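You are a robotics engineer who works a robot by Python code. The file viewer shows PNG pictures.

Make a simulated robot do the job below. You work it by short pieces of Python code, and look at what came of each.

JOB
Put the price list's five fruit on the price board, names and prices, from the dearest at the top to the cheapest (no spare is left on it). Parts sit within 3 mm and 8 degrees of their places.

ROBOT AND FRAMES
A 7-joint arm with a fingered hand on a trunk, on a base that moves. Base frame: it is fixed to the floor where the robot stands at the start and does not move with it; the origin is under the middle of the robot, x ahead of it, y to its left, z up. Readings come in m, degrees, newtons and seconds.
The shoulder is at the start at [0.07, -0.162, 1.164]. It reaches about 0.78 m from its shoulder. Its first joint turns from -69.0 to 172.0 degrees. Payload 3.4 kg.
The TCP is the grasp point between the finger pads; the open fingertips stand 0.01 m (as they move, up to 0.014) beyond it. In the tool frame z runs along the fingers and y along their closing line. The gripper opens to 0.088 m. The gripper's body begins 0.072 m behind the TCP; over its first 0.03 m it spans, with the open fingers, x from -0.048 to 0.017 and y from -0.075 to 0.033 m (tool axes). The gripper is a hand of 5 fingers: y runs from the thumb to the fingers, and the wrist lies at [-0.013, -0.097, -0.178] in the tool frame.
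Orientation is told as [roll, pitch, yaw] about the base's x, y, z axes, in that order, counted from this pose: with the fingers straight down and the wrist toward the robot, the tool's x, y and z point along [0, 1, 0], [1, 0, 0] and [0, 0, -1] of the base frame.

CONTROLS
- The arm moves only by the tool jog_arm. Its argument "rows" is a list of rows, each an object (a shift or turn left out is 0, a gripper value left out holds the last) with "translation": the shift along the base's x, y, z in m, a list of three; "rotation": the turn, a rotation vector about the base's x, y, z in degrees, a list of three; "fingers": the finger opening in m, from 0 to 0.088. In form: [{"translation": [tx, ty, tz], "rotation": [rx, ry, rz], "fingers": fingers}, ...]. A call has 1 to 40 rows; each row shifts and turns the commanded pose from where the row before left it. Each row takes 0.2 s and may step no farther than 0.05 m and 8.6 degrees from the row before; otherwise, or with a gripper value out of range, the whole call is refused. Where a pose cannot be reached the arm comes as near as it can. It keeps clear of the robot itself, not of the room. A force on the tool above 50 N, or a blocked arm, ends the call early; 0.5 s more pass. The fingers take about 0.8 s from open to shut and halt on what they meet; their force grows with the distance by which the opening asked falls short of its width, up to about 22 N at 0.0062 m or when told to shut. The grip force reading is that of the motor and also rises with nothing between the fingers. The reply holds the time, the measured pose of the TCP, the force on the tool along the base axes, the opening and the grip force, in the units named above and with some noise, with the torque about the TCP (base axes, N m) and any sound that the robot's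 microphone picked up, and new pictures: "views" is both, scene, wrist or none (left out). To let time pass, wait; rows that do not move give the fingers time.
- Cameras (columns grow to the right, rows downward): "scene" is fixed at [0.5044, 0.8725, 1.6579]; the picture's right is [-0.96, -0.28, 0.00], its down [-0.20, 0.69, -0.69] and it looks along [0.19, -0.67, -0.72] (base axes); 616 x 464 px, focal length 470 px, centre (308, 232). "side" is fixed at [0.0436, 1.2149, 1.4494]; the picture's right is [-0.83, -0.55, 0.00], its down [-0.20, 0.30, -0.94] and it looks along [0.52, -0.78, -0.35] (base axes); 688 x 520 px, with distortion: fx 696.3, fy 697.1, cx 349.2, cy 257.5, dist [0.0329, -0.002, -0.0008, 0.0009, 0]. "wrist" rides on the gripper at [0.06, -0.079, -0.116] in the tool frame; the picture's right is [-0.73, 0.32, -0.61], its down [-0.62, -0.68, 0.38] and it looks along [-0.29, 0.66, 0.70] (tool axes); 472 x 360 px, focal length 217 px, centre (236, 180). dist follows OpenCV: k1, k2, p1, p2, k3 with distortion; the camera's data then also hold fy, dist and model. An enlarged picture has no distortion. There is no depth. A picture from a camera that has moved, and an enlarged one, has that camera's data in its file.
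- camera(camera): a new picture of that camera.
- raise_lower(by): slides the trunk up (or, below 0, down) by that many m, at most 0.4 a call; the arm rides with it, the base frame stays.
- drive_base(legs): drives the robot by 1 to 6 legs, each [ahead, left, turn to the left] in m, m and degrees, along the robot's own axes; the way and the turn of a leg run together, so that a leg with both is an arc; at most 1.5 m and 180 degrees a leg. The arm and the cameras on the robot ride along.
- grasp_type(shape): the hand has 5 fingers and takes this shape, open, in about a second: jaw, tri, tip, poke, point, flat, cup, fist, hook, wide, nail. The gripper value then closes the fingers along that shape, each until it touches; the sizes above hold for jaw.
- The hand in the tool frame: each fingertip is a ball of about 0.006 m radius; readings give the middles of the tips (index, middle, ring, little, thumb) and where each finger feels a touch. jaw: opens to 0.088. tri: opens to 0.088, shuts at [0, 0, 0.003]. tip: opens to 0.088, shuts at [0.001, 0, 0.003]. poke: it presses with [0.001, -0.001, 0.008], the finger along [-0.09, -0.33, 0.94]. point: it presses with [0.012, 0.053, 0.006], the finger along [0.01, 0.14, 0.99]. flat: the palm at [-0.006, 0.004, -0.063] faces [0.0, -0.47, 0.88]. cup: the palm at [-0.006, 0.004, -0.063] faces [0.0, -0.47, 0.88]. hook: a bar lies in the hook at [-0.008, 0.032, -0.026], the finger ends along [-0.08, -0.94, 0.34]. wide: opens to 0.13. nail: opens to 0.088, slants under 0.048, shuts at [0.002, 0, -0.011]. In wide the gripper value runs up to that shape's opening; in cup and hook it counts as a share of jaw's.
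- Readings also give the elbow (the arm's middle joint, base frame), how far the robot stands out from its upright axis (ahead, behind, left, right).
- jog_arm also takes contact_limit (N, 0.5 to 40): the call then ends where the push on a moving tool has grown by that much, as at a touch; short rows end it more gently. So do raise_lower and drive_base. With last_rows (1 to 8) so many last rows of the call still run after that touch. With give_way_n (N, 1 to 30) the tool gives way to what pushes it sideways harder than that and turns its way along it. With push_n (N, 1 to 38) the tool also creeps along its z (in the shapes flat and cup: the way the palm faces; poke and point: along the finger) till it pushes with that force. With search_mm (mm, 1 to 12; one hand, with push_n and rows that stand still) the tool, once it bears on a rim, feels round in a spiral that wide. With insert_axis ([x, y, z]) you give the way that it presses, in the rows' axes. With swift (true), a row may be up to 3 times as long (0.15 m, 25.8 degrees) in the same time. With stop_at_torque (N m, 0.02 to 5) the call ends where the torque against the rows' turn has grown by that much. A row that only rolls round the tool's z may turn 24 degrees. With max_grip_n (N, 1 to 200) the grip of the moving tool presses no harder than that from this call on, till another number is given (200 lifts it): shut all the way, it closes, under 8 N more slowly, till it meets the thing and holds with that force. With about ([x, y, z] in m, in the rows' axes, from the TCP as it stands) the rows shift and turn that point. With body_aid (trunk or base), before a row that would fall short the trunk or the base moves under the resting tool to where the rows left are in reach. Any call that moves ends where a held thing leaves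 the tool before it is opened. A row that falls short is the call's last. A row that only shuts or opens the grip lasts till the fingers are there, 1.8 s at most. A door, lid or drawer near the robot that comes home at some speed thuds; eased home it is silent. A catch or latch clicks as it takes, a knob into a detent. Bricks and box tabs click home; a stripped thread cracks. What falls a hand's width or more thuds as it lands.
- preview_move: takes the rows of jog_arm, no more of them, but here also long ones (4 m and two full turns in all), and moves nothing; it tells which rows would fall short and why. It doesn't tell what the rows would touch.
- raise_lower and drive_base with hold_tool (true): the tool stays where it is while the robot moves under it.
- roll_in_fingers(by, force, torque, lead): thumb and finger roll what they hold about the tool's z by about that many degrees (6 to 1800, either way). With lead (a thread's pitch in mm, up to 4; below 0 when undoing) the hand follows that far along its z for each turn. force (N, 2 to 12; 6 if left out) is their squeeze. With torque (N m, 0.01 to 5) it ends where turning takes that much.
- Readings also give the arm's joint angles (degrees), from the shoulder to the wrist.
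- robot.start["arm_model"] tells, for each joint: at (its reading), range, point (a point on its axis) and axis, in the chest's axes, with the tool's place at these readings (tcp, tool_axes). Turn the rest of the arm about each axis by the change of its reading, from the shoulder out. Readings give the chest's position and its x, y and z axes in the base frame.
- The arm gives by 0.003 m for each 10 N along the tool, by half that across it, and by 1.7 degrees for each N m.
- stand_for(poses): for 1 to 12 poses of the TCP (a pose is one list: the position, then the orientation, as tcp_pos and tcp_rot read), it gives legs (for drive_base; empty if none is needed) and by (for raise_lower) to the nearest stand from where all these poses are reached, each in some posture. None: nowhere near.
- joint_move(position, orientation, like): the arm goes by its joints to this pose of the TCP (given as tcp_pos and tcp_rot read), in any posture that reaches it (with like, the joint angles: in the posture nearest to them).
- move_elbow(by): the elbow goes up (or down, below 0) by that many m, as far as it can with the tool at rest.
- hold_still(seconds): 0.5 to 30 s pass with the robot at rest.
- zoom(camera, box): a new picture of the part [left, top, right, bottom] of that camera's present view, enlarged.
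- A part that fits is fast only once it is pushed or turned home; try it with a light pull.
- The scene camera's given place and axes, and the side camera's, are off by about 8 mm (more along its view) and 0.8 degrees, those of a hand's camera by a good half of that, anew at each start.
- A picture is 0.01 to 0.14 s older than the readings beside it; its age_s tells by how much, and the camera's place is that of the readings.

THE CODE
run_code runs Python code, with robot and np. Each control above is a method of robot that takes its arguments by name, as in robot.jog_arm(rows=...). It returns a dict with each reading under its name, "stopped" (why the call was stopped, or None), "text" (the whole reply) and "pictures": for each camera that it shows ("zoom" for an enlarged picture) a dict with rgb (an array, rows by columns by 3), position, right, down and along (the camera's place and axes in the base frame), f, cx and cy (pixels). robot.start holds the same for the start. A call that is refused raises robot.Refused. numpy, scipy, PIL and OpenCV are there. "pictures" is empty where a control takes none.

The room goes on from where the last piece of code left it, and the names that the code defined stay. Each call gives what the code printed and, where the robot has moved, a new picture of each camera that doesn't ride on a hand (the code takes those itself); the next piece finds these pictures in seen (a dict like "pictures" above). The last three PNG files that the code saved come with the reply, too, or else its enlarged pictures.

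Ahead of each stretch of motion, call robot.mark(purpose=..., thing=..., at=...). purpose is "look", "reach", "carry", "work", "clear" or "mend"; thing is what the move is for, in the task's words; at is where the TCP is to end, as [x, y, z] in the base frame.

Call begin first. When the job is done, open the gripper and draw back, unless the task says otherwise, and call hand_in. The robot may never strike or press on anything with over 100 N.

Request:
begin()

```text
The code runs in /workdir/runs/start0.
t: 0.0
tcp_pos: [0.5845, -0.2196, 1.1383]
tcp_rot: [0.1, 0.1, 0.0]
ft_force: [0.2, 0.0, 0.2]
torque: [-0.03, 0.0, 0.0]
gripper_width: 0.0875
grip_force: 0.0
shape: jaw
fingertips: [[0.0049, 0.0486, 0.002], [-0.0095, 0.0496, 0.0033], [-0.0225, 0.05, 0.0], [-0.0358, 0.0477, -0.0163], [-0.0001, -0.0496, 0.001]]
joint angles: [105.1, 48.6, -82.4, 88.6, -104.2, 80.9, -139.9]
elbow: [0.2859, -0.3722, 1.2268]
trunk travel left (down, up): [-0.65, 0.29]
robot x, y, heading: [0.0039, -0.0036, 0.1]
stands out: [0.649, 0.261, 0.261, 0.445]
chest position: [0.0014, -0.0024, 1.1636]
chest axes: [[1.0, 0.0, -0.0009], [0.0, 1.0, 0.0018], [0.0009, -0.0018, 1.0]]
at 0 s; pictures: scene, side
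```

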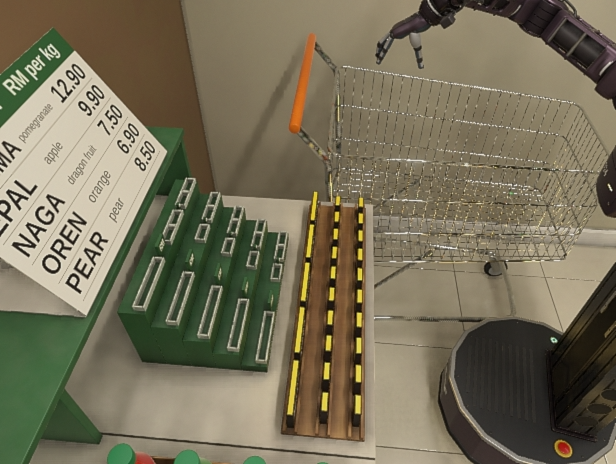

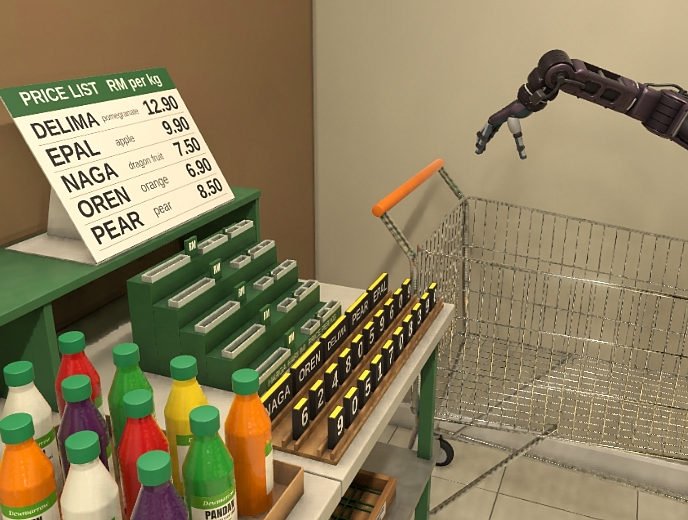

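```python
import numpy as np, cv2
from PIL import Image
print(robot.start.keys())
print(robot.start['arm_model'])
for k,v in robot.start['pictures'].items():
    print(k,{a:b for a,b in v.items() if a!='rgb'})
def save(p,name):
    Image.fromarray(p['rgb'] if isinstance(p,dict) else p).save(name)
z1=robot.zoom(camera='side',box=[240,250,460,470]); print(z1['text'])
save(z1['pictures']['zoom'],'a.png')
z2=robot.zoom(camera='side',box=[120,200,360,400]); save(z2['pictures']['zoom'],'b.png')
z3=robot.zoom(camera='scene',box=[100,160,400,450]); save(z3['pictures']['zoom'],'c.png')
print({a:b for a,b in z3['pictures']['zoom'].items() if a!='rgb'}, z3['pictures']['zoom']['rgb'].shape)
```

```text
dict_keys(['stopped', 'text', 't', 'tcp_pos', 'tcp_rot', 'ft_force', 'torque', 'gripper_width', 'grip_force', 'shape', 'fingertips', 'joint angles', 'elbow', 'trunk travel left (down, up)', 'robot x, y, heading', 'stands out', 'chest position', 'chest axes', 'pictures', 'arm_model'])
{'at': [105.15, 48.64, -82.37, 88.59, -104.22, 80.85, -139.87], 'range': [[-66.0, 170.0], [-23.0, 147.0], [-147.0, 147.0], [2.0, 144.0], [-164.0, 164.0], [-81.0, 81.0], [-172.0, 172.0]], 'point': [[0.0689, -0.093, 0.0002], [0.0689, -0.1596, 0.0004], [0.128, -0.2291, 0.0165], [0.2854, -0.3726, 0.0635], [0.3615, -0.3413, 0.0955], [0.4855, -0.2282, 0.1534], [0.5186, -0.2284, 0.1095]], 'axis': [[0.0, -1.0, 0.0018], [0.2622, -0.0017, -0.965], [0.6377, -0.7503, 0.1746], [-0.356, -0.086, 0.9305], [0.6986, 0.6368, 0.3262], [-0.5142, 0.7639, -0.3901], [0.6023, -0.0022, -0.7983]], 'slides': [False, False, False, False, False, False, False], 'tcp': [0.5825, -0.2161, -0.0244], 'tool_axes': [[0.0005, 1.0, -0.0024], [1.0, -0.0005, 0.0006], [0.0006, -0.0024, -1.0]]}
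scene {'position': array([0.5044, 0.8725, 1.6579]), 'right': array([-0.9604, -0.2786,  0.    ]), 'down': array([-0.2006,  0.6918, -0.6937]), 'along': array([ 0.1932, -0.6662, -0.7203]), 'f': 470.2, 'cx': 308.0, 'cy': 232.0, 'age_s': 0.059}
wrist {'position': array([ 0.5062, -0.1605,  1.2546]), 'right': array([ 0.3233, -0.7276,  0.6052]), 'down': array([-0.683, -0.622, -0.383]), 'along': array([ 0.655 , -0.2895, -0.698 ]), 'f': 217.3, 'cx': 236.0, 'cy': 180.0, 'age_s': 0.017}
side {'position': array([0.0436, 1.2149, 1.4494]), 'right': array([-0.8333, -0.5528,  0.    ]), 'down': array([-0.1957,  0.2951, -0.9352]), 'along': array([ 0.517 , -0.7793, -0.3541]), 'f': 696.3, 'cx': 349.2, 'cy': 257.5, 'fy': 697.1, 'dist': array([ 0.0329, -0.002 , -0.0008,  0.0009,  0.    ]), 'model': 'radial', 'age_s': 0.053}
2.35 times; it has an f, cx and cy of its own
{'position': array([0.5044, 0.8725, 1.6579]), 'right': array([-0.9604, -0.2786,  0.    ]), 'down': array([-0.2006,  0.6918, -0.6937]), 'along': array([ 0.1932, -0.6662, -0.7203]), 'f': 752.3, 'cx': 400.8, 'cy': 115.2, 'age_s': 0.059} (464, 616, 3)
at 0 s; pictures: a.png, b.png, c.png
```

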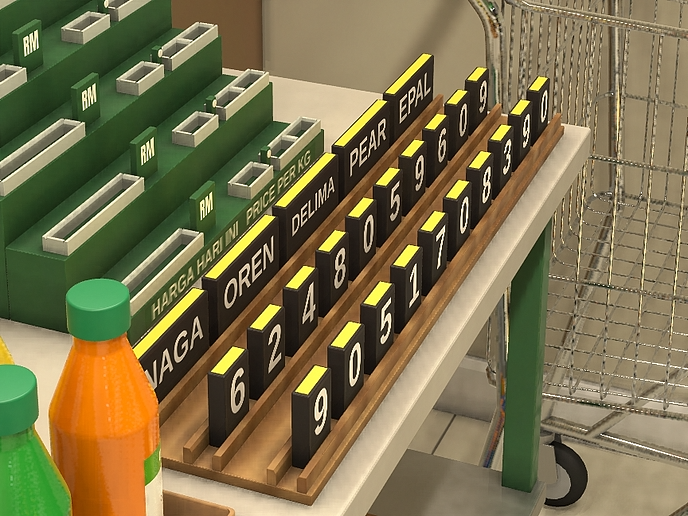

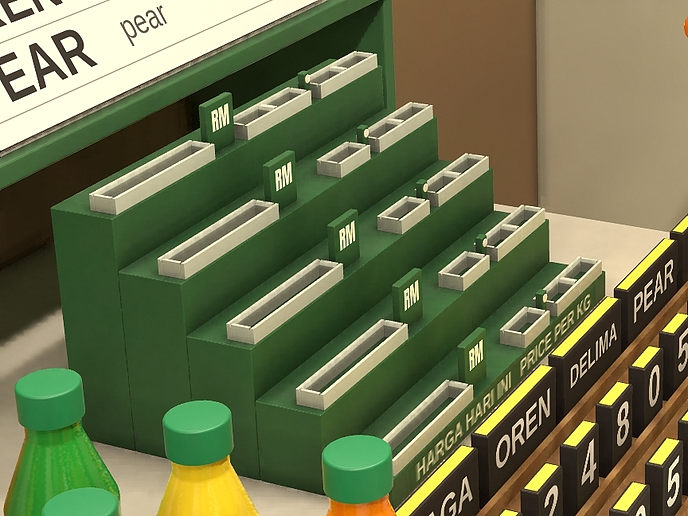

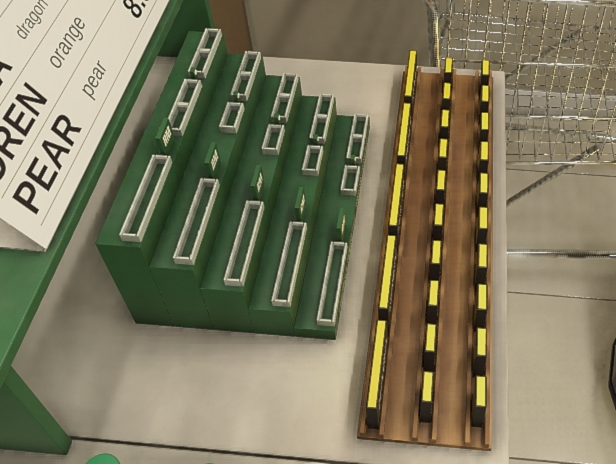

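```python
Z={}
def zoom(cam,box,name):
    r=robot.zoom(camera=cam,box=box); p=r['pictures']['zoom']; Z[name]=p; save(p,name+'.png'); print(name,r['text'],p['rgb'].shape,p['f'],p['cx'],p['cy']); return p
zoom('side',[340,265,455,352],'s1')
zoom('side',[290,320,405,407],'s2')
zoom('side',[250,380,365,467],'s3')
```

```text
s1 5.94 times; it has an f, cx and cy of its own (516, 688, 3) 4135.5 57.4 -44.5
s2 5.94 times; it has an f, cx and cy of its own (516, 688, 3) 4139.3 354.3 -371.0
s3 5.96 times; it has an f, cx and cy of its own (516, 688, 3) 4151.0 592.2 -729.0
at 0 s; pictures: s1.png, s2.png, s3.png
```

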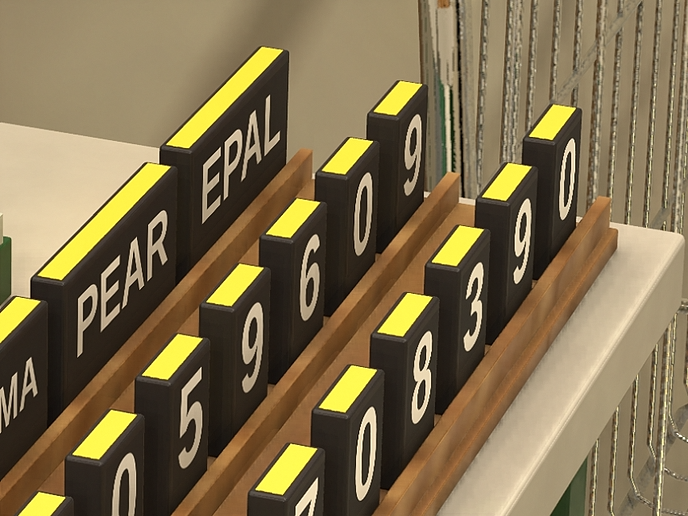

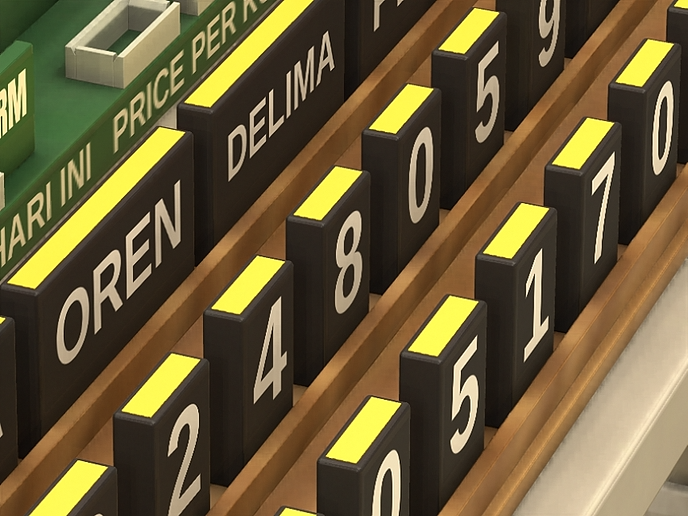

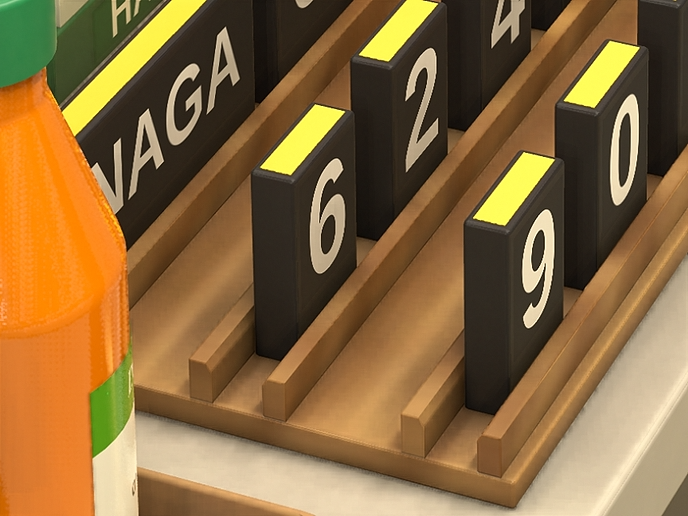

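```python
zoom('side',[0,60,260,270],'s4')
zoom('side',[180,205,295,292],'s5')
zoom('side',[240,265,355,352],'s6')
```

```text
s4 2.47 times; it has an f, cx and cy of its own (516, 688, 3) 1718.6 867.2 485.0
s5 5.94 times; it has an f, cx and cy of its own (516, 688, 3) 4135.5 1006.5 311.0
s6 5.94 times; it has an f, cx and cy of its own (516, 688, 3) 4135.5 651.0 -44.5
at 0 s; pictures: s4.png, s5.png, s6.png
```

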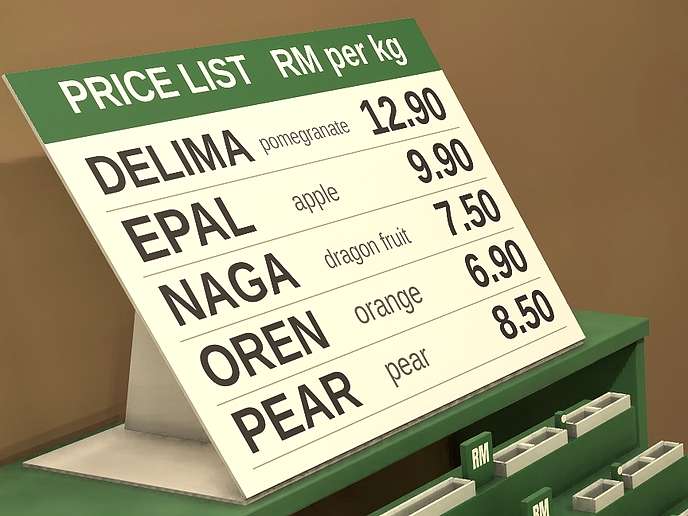

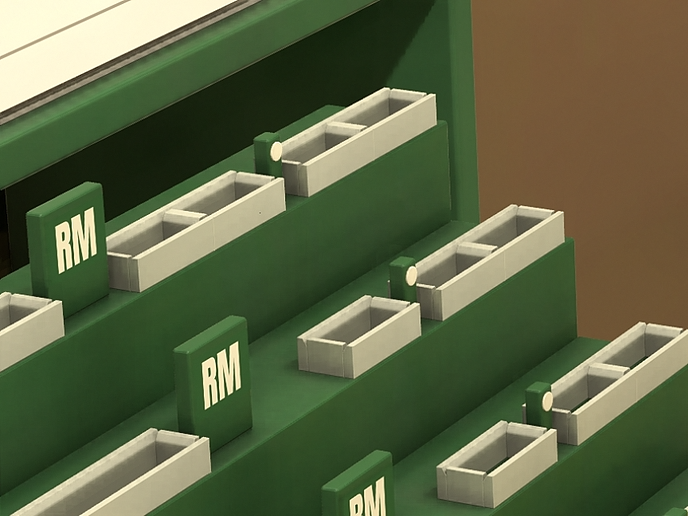

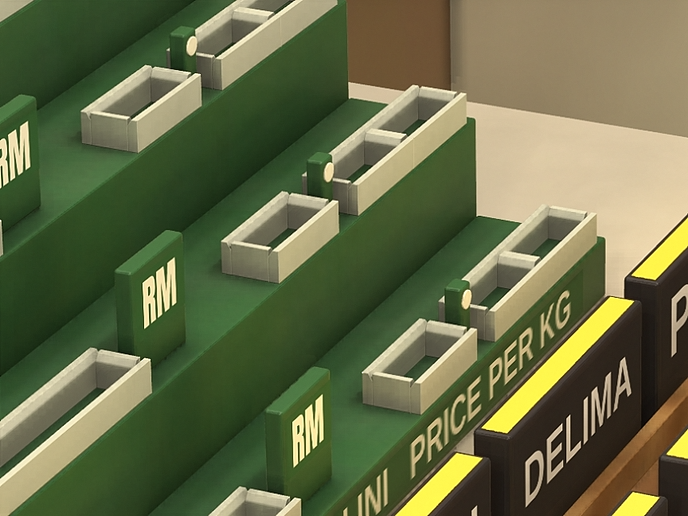

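```python
zoom('scene',[155,170,258,247.6],'c1')
zoom('scene',[205,205,308,282.6],'c2')
zoom('scene',[120,245,223,322.6],'c3')
```

```text
c1 5.98 times; it has an f, cx and cy of its own (464, 616, 3) 2811.6 914.9 370.7
c2 5.98 times; it has an f, cx and cy of its own (464, 616, 3) 2811.6 615.9 161.4
c3 5.98 times; it has an f, cx and cy of its own (464, 616, 3) 2811.6 1124.2 -77.7
at 0 s; pictures: c1.png, c2.png, c3.png
```

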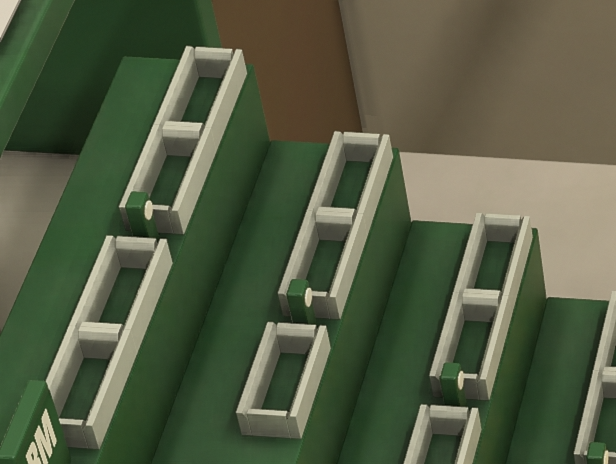

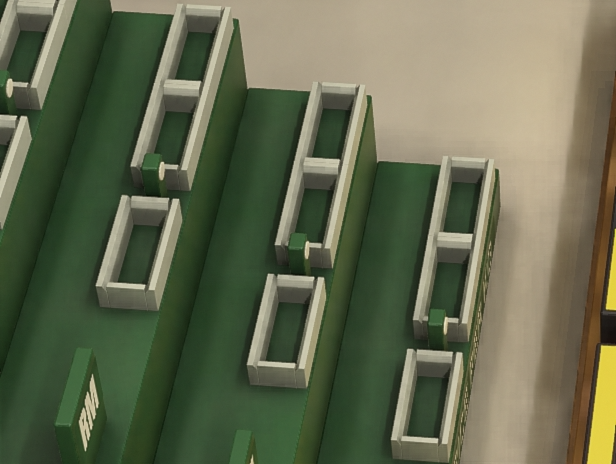

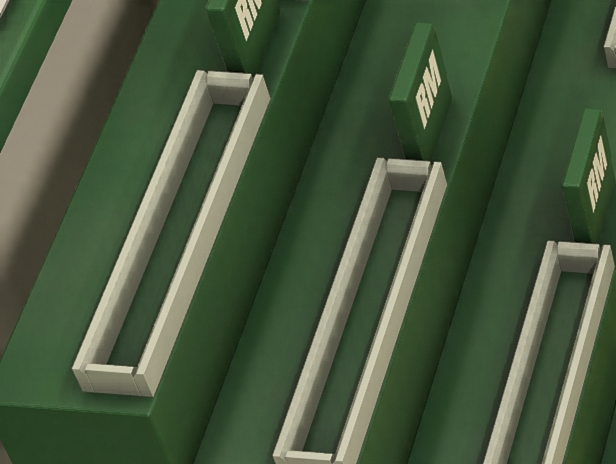

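```python
zoom('scene',[190,290,293,367.6],'c4')
zoom('scene',[285,185,388,262.6],'c5')
zoom('scene',[275,370,378,447.6],'c6')
```

```text
c4 5.98 times; it has an f, cx and cy of its own (464, 616, 3) 2811.6 705.6 -346.8
c5 5.98 times; it has an f, cx and cy of its own (464, 616, 3) 2811.6 137.6 281.0
c6 5.98 times; it has an f, cx and cy of its own (464, 616, 3) 2811.6 197.4 -825.2
at 0 s; pictures: c4.png, c5.png, c6.png
```

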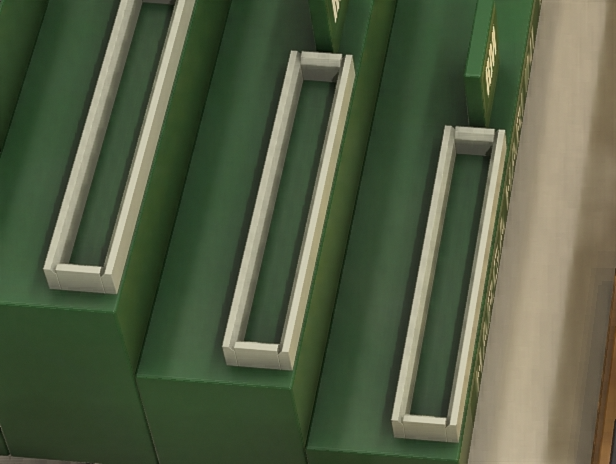

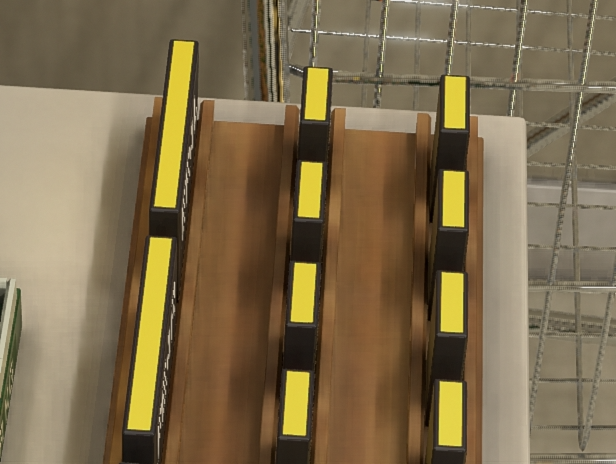

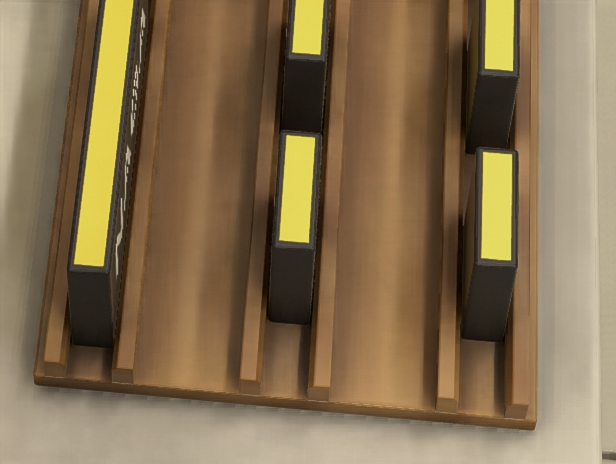

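```python
from scipy import ndimage, optimize
from scipy.spatial.transform import Rotation as Rot
def mosaic(cam,box,step=(90,66),S=6.0):
    # virtual undistorted picture at S x
    base=robot.start['pictures'][cam]; f=base['f']*S
    W,H=(103,77.6) if cam=='scene' else (115,86.3)
    x0,y0,x1,y1=box
    cx=(base['cx']-x0)*S; cy=(base['cy']-y0)*S
    out=np.zeros((int((y1-y0)*S),int((x1-x0)*S),3),np.float32); wt=np.zeros(out.shape[:2],np.float32)
    for yy in np.arange(y0,max(y0+1,y1-H+step[1]),step[1]):
        for xx in np.arange(x0,max(x0+1,x1-W+step[0]),step[0]):
            mw,mh=base['rgb'].shape[1],base['rgb'].shape[0]
            xa=min(xx,mw-W); ya=min(yy,mh-H)
            p=robot.zoom(camera=cam,box=[float(xa),float(ya),float(xa+W),float(ya+H)])['pictures']['zoom']
            k=f/p['f']
            M=np.array([[k,0,cx+k*(0.5-p['cx'])-0.5],[0,k,cy+k*(0.5-p['cy'])-0.5]])
            im=cv2.warpAffine(p['rgb'].astype(np.float32),M,out.shape[1::-1],flags=cv2.INTER_CUBIC)
            m=np.zeros(p['rgb'].shape[:2],np.float32); m[3:-3,3:-3]=1
            m=cv2.warpAffine(m,M,out.shape[1::-1])
            out+=im*m[...,None]; wt+=m
    out/=np.maximum(wt,1e-6)[...,None]
    d={a:base[a] for a in ['position','right','down','along']}; d.update(rgb=np.clip(out,0,255).astype(np.uint8),f=f,cx=cx,cy=cy,cam=cam)
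    return d
MS=mosaic('scene',[110,165,390,450]); MD=mosaic('side',[120,210,455,470],step=(100,75))
save(MS,'MS.png'); save(MD,'MD.png')
print(MS['rgb'].shape,MD['rgb'].shape)
```

```text
(1710, 1680, 3) (1560, 2010, 3)
at 0 s; pictures: MS.png
```

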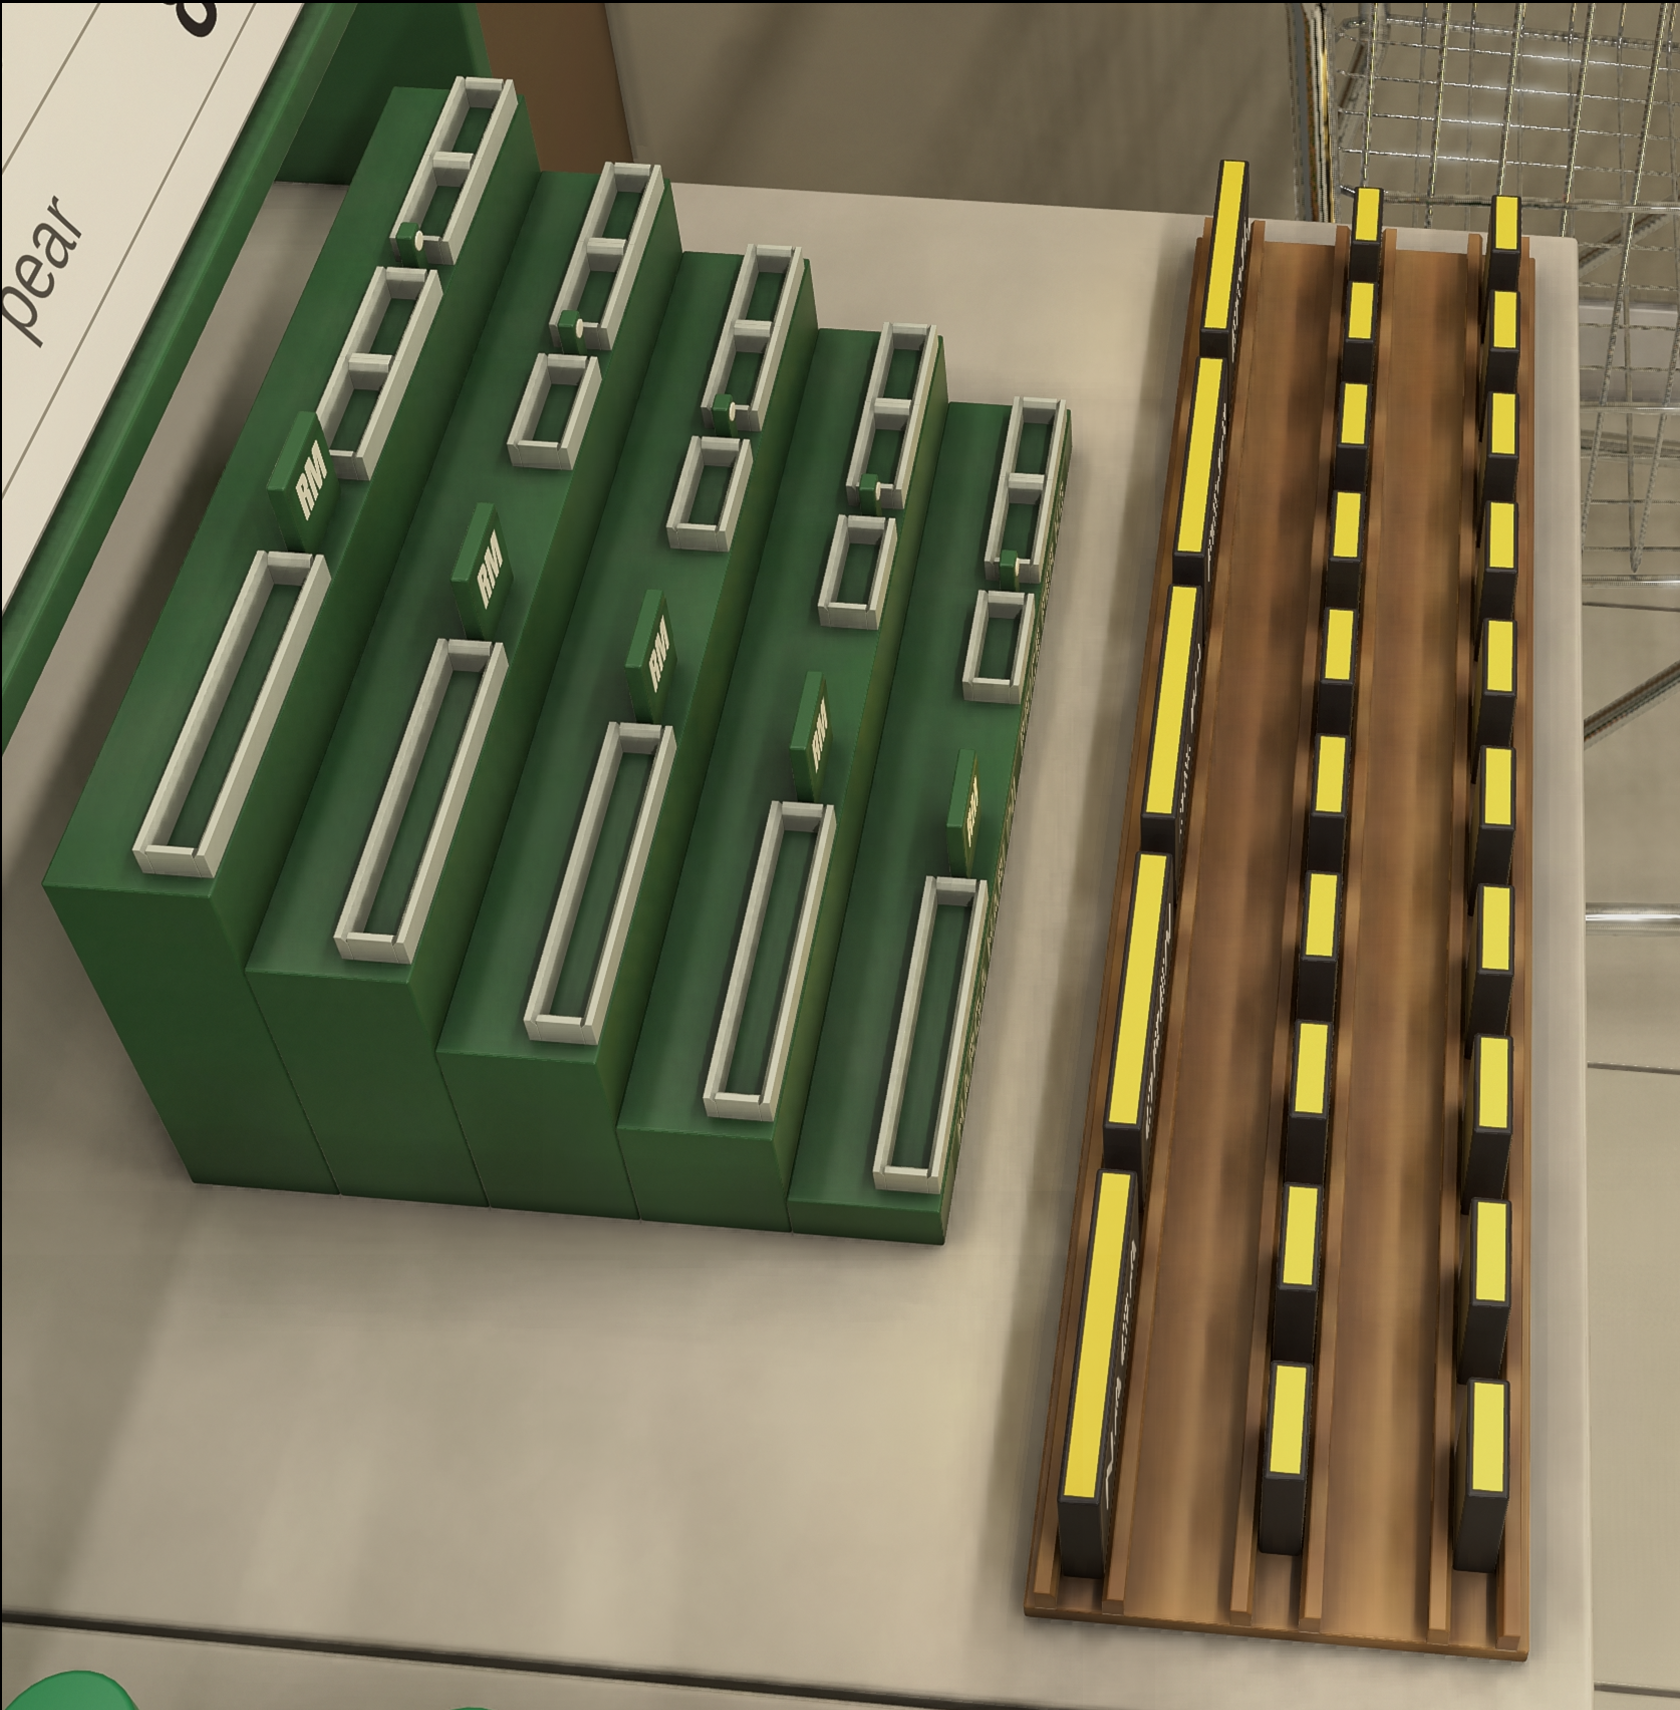

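View /workdir/runs/start0/MD.png

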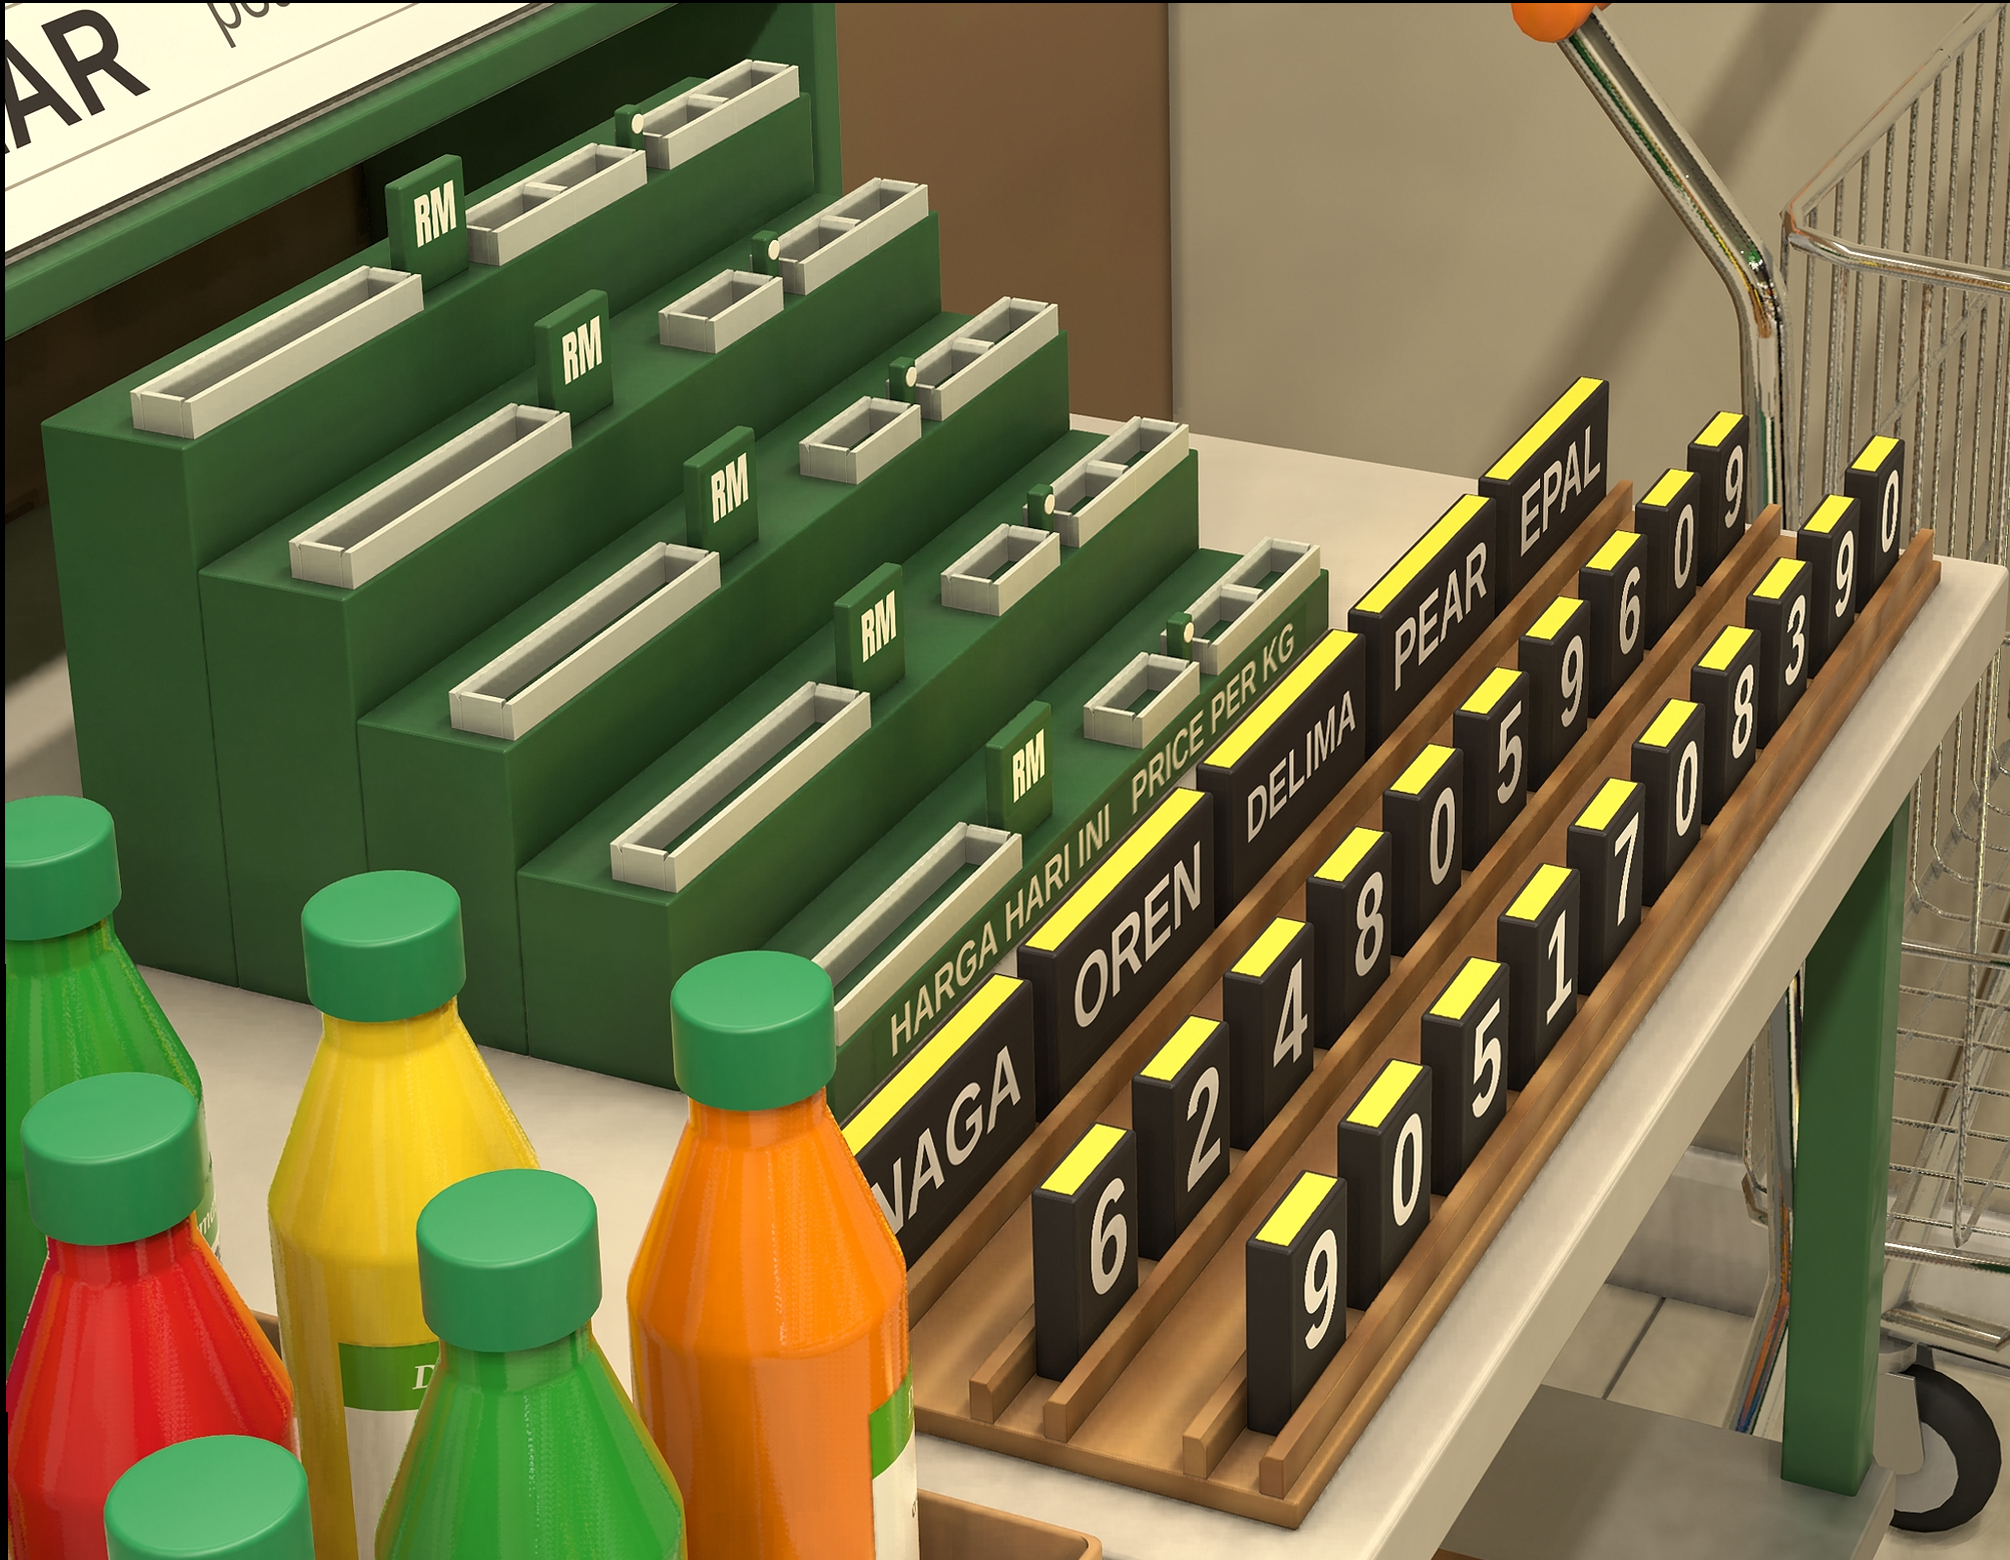

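```python
def ray(p,uv):
    uv=np.atleast_2d(np.asarray(uv,float))
    d=np.outer((uv[:,0]-p['cx'])/p['f'],p['right'])+np.outer((uv[:,1]-p['cy'])/p['f'],p['down'])+p['along']
    return d/np.linalg.norm(d,axis=1)[:,None]
def proj(p,X):
    X=np.atleast_2d(X)-p['position']; z=X@p['along']
    return np.c_[p['cx']+p['f']*(X@p['right'])/z,p['cy']+p['f']*(X@p['down'])/z]
def tri(ps,uvs):
    A=np.zeros((3,3));b=np.zeros(3)
    for p,uv in zip(ps,uvs):
        d=ray(p,uv)[0]; M=np.eye(3)-np.outer(d,d); A+=M; b+=M@p['position']
    X=np.linalg.solve(A,b)
    e=[np.linalg.norm(np.cross(X-p['position'],ray(p,uv)[0])) for p,uv in zip(ps,uvs)]
    return X,max(e)
def onz(p,uv,z):
    d=ray(p,uv); return p['position']+d*((z-p['position'][2])/d[:,2])[:,None]
def strips(p,minA=300):
    im=p['rgb'].astype(float); y=(im[...,0]+im[...,1])/2
    m=(y>150)&(im[...,2]<0.62*y)&(im[...,1]>0.8*im[...,0])&(im[...,1]<1.1*im[...,0])
    lab,n=ndimage.label(m); out=[]
    for i,sl in enumerate(ndimage.find_objects(lab)):
        mm=lab[sl]==i+1
        if mm.sum()<minA: continue
        a=4; s2=(slice(max(0,sl[0].start-a),sl[0].stop+a),slice(max(0,sl[1].start-a),sl[1].stop+a))
        mm=(lab[s2]==i+1)
        cs,_=cv2.findContours(mm.astype(np.uint8),cv2.RETR_EXTERNAL,cv2.CHAIN_APPROX_NONE)
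        c=max(cs,key=len); hull=cv2.convexHull(c)
        if cv2.contourArea(hull)>1.15*mm.sum(): continue
        for eps in np.arange(1,10,0.5):
            q=cv2.approxPolyDP(hull,eps,True)
            if len(q)<=4: break
        if len(q)!=4: continue
        q=q[:,0].astype(float)+[s2[1].start+0.5,s2[0].start+0.5]
        # subpixel edges
        cen=q.mean(0); L=[]
        for k in range(4):
            A_,B_=q[k],q[(k+1)%4]; t=(B_-A_)/np.linalg.norm(B_-A_); nn=np.array([t[1],-t[0]]); 
            if nn@(A_-cen)<0: nn=-nn
            P=[]
            for s in np.linspace(0.2,0.8,15):
                o=A_+(B_-A_)*s; ts=np.arange(-3,3.51,0.25); pts=o+np.outer(ts,nn)
                v=ndimage.map_coordinates(y,[pts[:,1]-0.5,pts[:,0]-0.5],order=1)
                h=(v[:3].mean()+v[-3:].mean())/2; j=np.where((v[:-1]>=h)&(v[1:]<h))[0]
                if len(j): j=j[0]; P.append(o+nn*(ts[j]+0.25*(v[j]-h)/(v[j]-v[j+1])))
            P=np.array(P)
            if len(P)<4: P=np.array([A_,B_])
            c0=P.mean(0); dd=np.linalg.svd(P-c0)[2][0]; n2=np.array([dd[1],-dd[0]]); L.append((n2,n2@c0))
        Q=np.array([np.linalg.solve(np.array([L[k-1][0],L[k][0]]),[L[k-1][1],L[k][1]]) for k in range(4)])
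        out.append(Q)
    return out
def order(p,Q,z=0.85):
    W=onz(p,Q,z); c=W.mean(0); ax=np.linalg.svd((W-c)[:,:2])[2]; u=ax[0]*np.sign(ax[0][1]); v=np.array([u[1],-u[0]])
    a=(W-c)[:,:2]@u; b=(W-c)[:,:2]@v
    idx=[int(np.argmax(sa*a/abs(a).max()+sb*b/abs(b).max())) for sa,sb in [(1,-1),(1,1),(-1,1),(-1,-1)]]
    return Q[idx]
SS=[order(MS,q) for q in strips(MS)]; SD=[order(MD,q) for q in strips(MD)]
print(len(SS),len(SD))
print([q.mean(0).round() for q in SS]); print([q.mean(0).round() for q in SD])
```

```text
25 25
[array([1225.,  245.]), array([1368.,  214.]), array([1507.,  223.]), array([1361.,  310.]), array([1505.,  320.]), array([1200.,  455.]), array([1355.,  414.]), array([1504.,  423.]), array([1347.,  525.]), array([1502.,  535.]), array([1172.,  700.]), array([1339.,  644.]), array([1500.,  656.]), array([1331.,  774.]), array([1498.,  786.]), array([1138.,  989.]), array([1322.,  915.]), array([1496.,  928.]), array([1311., 1068.]), array([1494., 1083.]), array([1098., 1335.]), array([1300., 1236.]), array([1491., 1251.]), array([1288., 1420.]), array([1489., 1437.])]
[array([1544.,  429.]), array([1719.,  429.]), array([1875.,  454.]), array([1668.,  488.]), array([1423.,  554.]), array([1829.,  514.]), array([1613.,  551.]), array([1779.,  578.]), array([1555.,  618.]), array([1726.,  648.]), array([1281.,  699.]), array([1491.,  691.]), array([1669.,  723.]), array([1423.,  769.]), array([1606.,  804.]), array([1115.,  869.]), array([1349.,  854.]), array([1539.,  892.]), array([1268.,  947.]), array([1465.,  989.]), array([ 929., 1061.]), array([1180., 1049.]), array([1385., 1094.]), array([1084., 1159.]), array([1297., 1209.])]
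at 0 s; pictures: none, as the robot has not moved
```

```python
np.set_printoptions(precision=4,suppress=True,linewidth=170)
names=['EPAL','PEAR','DELIMA','OREN','NAGA']
mid=list('9069508426'); front=list('0938071509')
sN=[0,5,10,15,20]; sM=[1,3,6,8,11,13,16,18,21,23]; sF=[2,4,7,9,12,14,17,19,22,24]
dN=[0,4,10,15,20]; dM=[1,3,6,8,11,13,16,18,21,23]; dF=[2,5,7,9,12,14,17,19,22,24]
T={}
for i,n in enumerate(names): T[n]=dict(s=SS[sN[i]],d=SD[dN[i]],ch=n)
for i in range(10):
    T['M%d'%i]=dict(s=SS[sM[i]],d=SD[dM[i]],ch=mid[i]); T['F%d'%i]=dict(s=SS[sF[i]],d=SD[dF[i]],ch=front[i])
for k in sorted(T):
    t=T[k]; R=[tri([MS,MD],[a,b]) for a,b in zip(t['s'],t['d'])]; X=np.array([r[0] for r in R])
    print(k,t['ch'],X.mean(0),'L',np.linalg.norm(X[0]+X[1]-X[2]-X[3]).round(4)/2,'W',np.linalg.norm(X[0]+X[3]-X[2]-X[1]).round(4)/2,'err',np.array([r[1] for r in R]), np.degrees(np.arctan2(-(X[0]+X[1]-X[2]-X[3])[0],(X[0]+X[1]-X[2]-X[3])[1])).round(1))
# pockets top outer corners
for a,b in [((134,849),(132,391)),((207,853),(191,402)),((324,557),(421,275)),((258,551),(366,266)),((513,81),(798,67)),((457,77),(747,59)),((1065,401),(1320,546)),((1014,397),(1268,538)),((987,882),(1021,835)),((704,1096),(611,844)),((769,1101),(675,855))]:
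    print(a,tri([MS,MD],[a,b]))
print('table',tri([MS,MD],[(1527,1660),(1298,1529)]),tri([MS,MD],[(1576,239),(2003,566)]))
```

```text
DELIMA DELIMA [0.6744 0.31   0.9036] L 0.09635 W 0.0084 err [0.0013 0.0015 0.0021 0.0017] 11.3
EPAL EPAL [0.7186 0.0885 0.9023] L 0.0961 W 0.0082 err [0.0023 0.0023 0.0027 0.0027] 11.3
F0 0 [0.6148 0.0469 0.9024] L 0.0306 W 0.0082 err [0.0025 0.0026 0.0026 0.0027] 11.3
F1 9 [0.6041 0.1007 0.9027] L 0.03045 W 0.0082 err [0.0023 0.0023 0.0025 0.0024] 11.2
F2 3 [0.5933 0.1545 0.9031] L 0.0303 W 0.00825 err [0.0021 0.002  0.0024 0.0021] 11.2
F3 8 [0.5826 0.2084 0.9034] L 0.03045 W 0.0082 err [0.0019 0.0019 0.002  0.002 ] 11.4
F4 0 [0.5718 0.2623 0.9037] L 0.03035 W 0.00825 err [0.0015 0.0017 0.0018 0.0017] 11.3
F5 7 [0.5611 0.3162 0.904 ] L 0.0302 W 0.00815 err [0.0014 0.0014 0.0016 0.0015] 11.3
F6 1 [0.5503 0.3701 0.9044] L 0.03015 W 0.00815 err [0.0012 0.0011 0.0013 0.0013] 11.3
F7 5 [0.5396 0.4239 0.9046] L 0.0302 W 0.0081 err [0.001  0.0009 0.0011 0.001 ] 11.3
F8 0 [0.5289 0.4776 0.9049] L 0.0302 W 0.0081 err [0.0008 0.0007 0.0009 0.0009] 11.4
F9 9 [0.5182 0.5315 0.9052] L 0.0301 W 0.0081 err [0.0006 0.0006 0.0007 0.0007] 11.3
M0 9 [0.6688 0.0572 0.9023] L 0.03005 W 0.00815 err [0.0025 0.0026 0.0026 0.0028] 11.2
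M1 0 [0.6581 0.111  0.9026] L 0.03045 W 0.0082 err [0.0023 0.0023 0.0025 0.0025] 11.3
M2 6 [0.6473 0.1649 0.9029] L 0.03055 W 0.00815 err [0.0021 0.0021 0.0022 0.0023] 11.3
M3 9 [0.6365 0.2188 0.9032] L 0.0305 W 0.00815 err [0.0019 0.0018 0.002  0.002 ] 11.3
M4 5 [0.6258 0.2727 0.9036] L 0.03045 W 0.00815 err [0.0016 0.0016 0.0018 0.0018] 11.3
M5 0 [0.615  0.3266 0.9039] L 0.03035 W 0.0081 err [0.0014 0.0014 0.0015 0.0016] 11.3
M6 8 [0.6043 0.3805 0.9043] L 0.0302 W 0.0081 err [0.0012 0.0012 0.0013 0.0013] 11.3
M7 4 [0.5935 0.4343 0.9046] L 0.03015 W 0.00815 err [0.0009 0.001  0.0011 0.0011] 11.3
M8 2 [0.5828 0.4882 0.9049] L 0.03015 W 0.0081 err [0.0008 0.0008 0.0009 0.0009] 11.3
M9 6 [0.5721 0.542  0.9052] L 0.0301 W 0.00805 err [0.0006 0.0006 0.0007 0.0007] 11.3
NAGA NAGA [0.6287 0.5314 0.908 ] L 0.0966 W 0.00735 err [0.0014 0.0038 0.001  0.001 ] 13.0
OREN OREN [0.6523 0.4208 0.9042] L 0.09625 W 0.0082 err [0.001  0.001  0.0015 0.0013] 11.3
PEAR PEAR [0.6965 0.1991 0.9029] L 0.09625 W 0.00845 err [0.0018 0.0018 0.0025 0.0021] 11.3
(134, 849) (array([0.9036, 0.5265, 1.0216]), np.float64(0.0009299165662405237))
(207, 853) (array([0.8842, 0.5224, 1.0215]), np.float64(0.0013826259053860163))
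(324, 557) (array([0.9051, 0.4176, 1.021 ]), np.float64(0.0011941444221183527))
(258, 551) (array([0.9254, 0.4203, 1.0203]), np.float64(0.0009186683904105697))
(513, 81) (array([0.9496, 0.1987, 1.0188]), np.float64(0.0021031125900591394))
(457, 77) (array([0.9694, 0.2023, 1.019 ]), np.float64(0.0019723631749488987))
(1065, 401) (array([0.761 , 0.1634, 0.8753]), np.float64(0.0020474283547404783))
(1014, 397) (array([0.781 , 0.1654, 0.8739]), np.float64(0.0018769794915117941))
(987, 882) (array([0.7171, 0.3813, 0.8769]), np.float64(0.0014394460470511204))
(704, 1096) (array([0.7632, 0.4987, 0.9129]), np.float64(0.0012194822638554872))
(769, 1101) (array([0.7436, 0.4952, 0.9138]), np.float64(0.0010128571869756175))
table (array([0.4956, 0.5645, 0.846 ]), np.float64(0.0005908708176106532)) (array([ 0.5934, -0.0153,  0.8433]), np.float64(0.003369081801030923))
at 0 s; pictures: none, as the robot has not moved
```

```python
def crop(p,x0,y0,w,h,k,name=None,grid=10):
    im=cv2.resize(p['rgb'][y0:y0+h,x0:x0+w],None,fx=k,fy=k,interpolation=cv2.INTER_CUBIC).copy()
    for x in range((x0//grid+1)*grid,x0+w,grid):
        cv2.line(im,((x-x0)*k,0),((x-x0)*k,8),(255,0,0),1)
        if x%(2*grid)==0: cv2.putText(im,str(x),((x-x0)*k-14,20),0,0.4,(255,80,80),1)
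    for y in range((y0//grid+1)*grid,y0+h,grid):
        cv2.line(im,(0,(y-y0)*k),(8,(y-y0)*k),(255,0,0),1)
        if y%(2*grid)==0: cv2.putText(im,str(y),(10,(y-y0)*k+4),0,0.4,(255,80,80),1)
    if name: save(im,name)
    return im
crop(MS,790,460,130,180,6,'a.png'); crop(MD,925,470,180,160,6,'b.png')
S0=robot.start['pictures']['scene']; D0=robot.start['pictures']['side']
print('sign bottom left',tri([S0,D0],[(81,317),(97,263)]),'sign bottom right',tri([S0,D0],[(168,168),(235,198)]),'top right',tri([S0,D0],[(54,27),(165,68)]))
print('shelf right front',tri([S0,D0],[(183,128),(260,190)]))
print('handle',tri([S0,D0],[(295,129),(378,210)]),tri([S0,D0],[(311,37),(440,163)]))
print('cart corner',tri([S0,D0],[(340,68),(466,199)]))
print('caps',tri([S0,D0],[(255,466),(245,375)]),tri([S0,D0],[(188,460),(184,361)]),tri([S0,D0],[(121,455),(125,349)]))
print('cart front top', onz(S0,[(570,103),(600,130)],0.88))
print('floor', onz(S0,[(437,390),(490,320)],0.2))
save(robot.start['pictures']['wrist'],'c.png')
```

```text
sign bottom left (array([0.9496, 0.5782, 1.0493]), np.float64(0.0021710615564306335)) sign bottom right (array([0.9799, 0.2266, 1.0667]), np.float64(0.006170344990535104)) top right (array([1.176 , 0.1897, 1.3072]), np.float64(0.0027180882962206886))
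shelf right front (array([1.0428, 0.0642, 1.0401]), np.float64(0.0033800833376632445))
handle (array([ 0.8103, -0.0606,  1.0009]), np.float64(0.0025451944122920835)) (array([ 0.9211, -0.5901,  0.9922]), np.float64(0.0036576863963227414))
cart corner (array([ 0.8162, -0.5606,  0.9105]), np.float64(0.008349481533184117))
caps (array([0.6063, 0.6667, 0.9943]), np.float64(0.034210248928444646)) (array([0.694 , 0.6863, 0.9992]), np.float64(0.033491205659329115)) (array([0.7818, 0.7074, 1.0028]), np.float64(0.03182793012699354))
cart front top [[ 0.0833 -0.6118  0.88  ]
 [ 0.0133 -0.478   0.88  ]]
floor [[ 0.2938  0.0924  0.2   ]
 [ 0.1338 -0.2329  0.2   ]]
at 0 s; pictures: a.png, b.png, c.png
```

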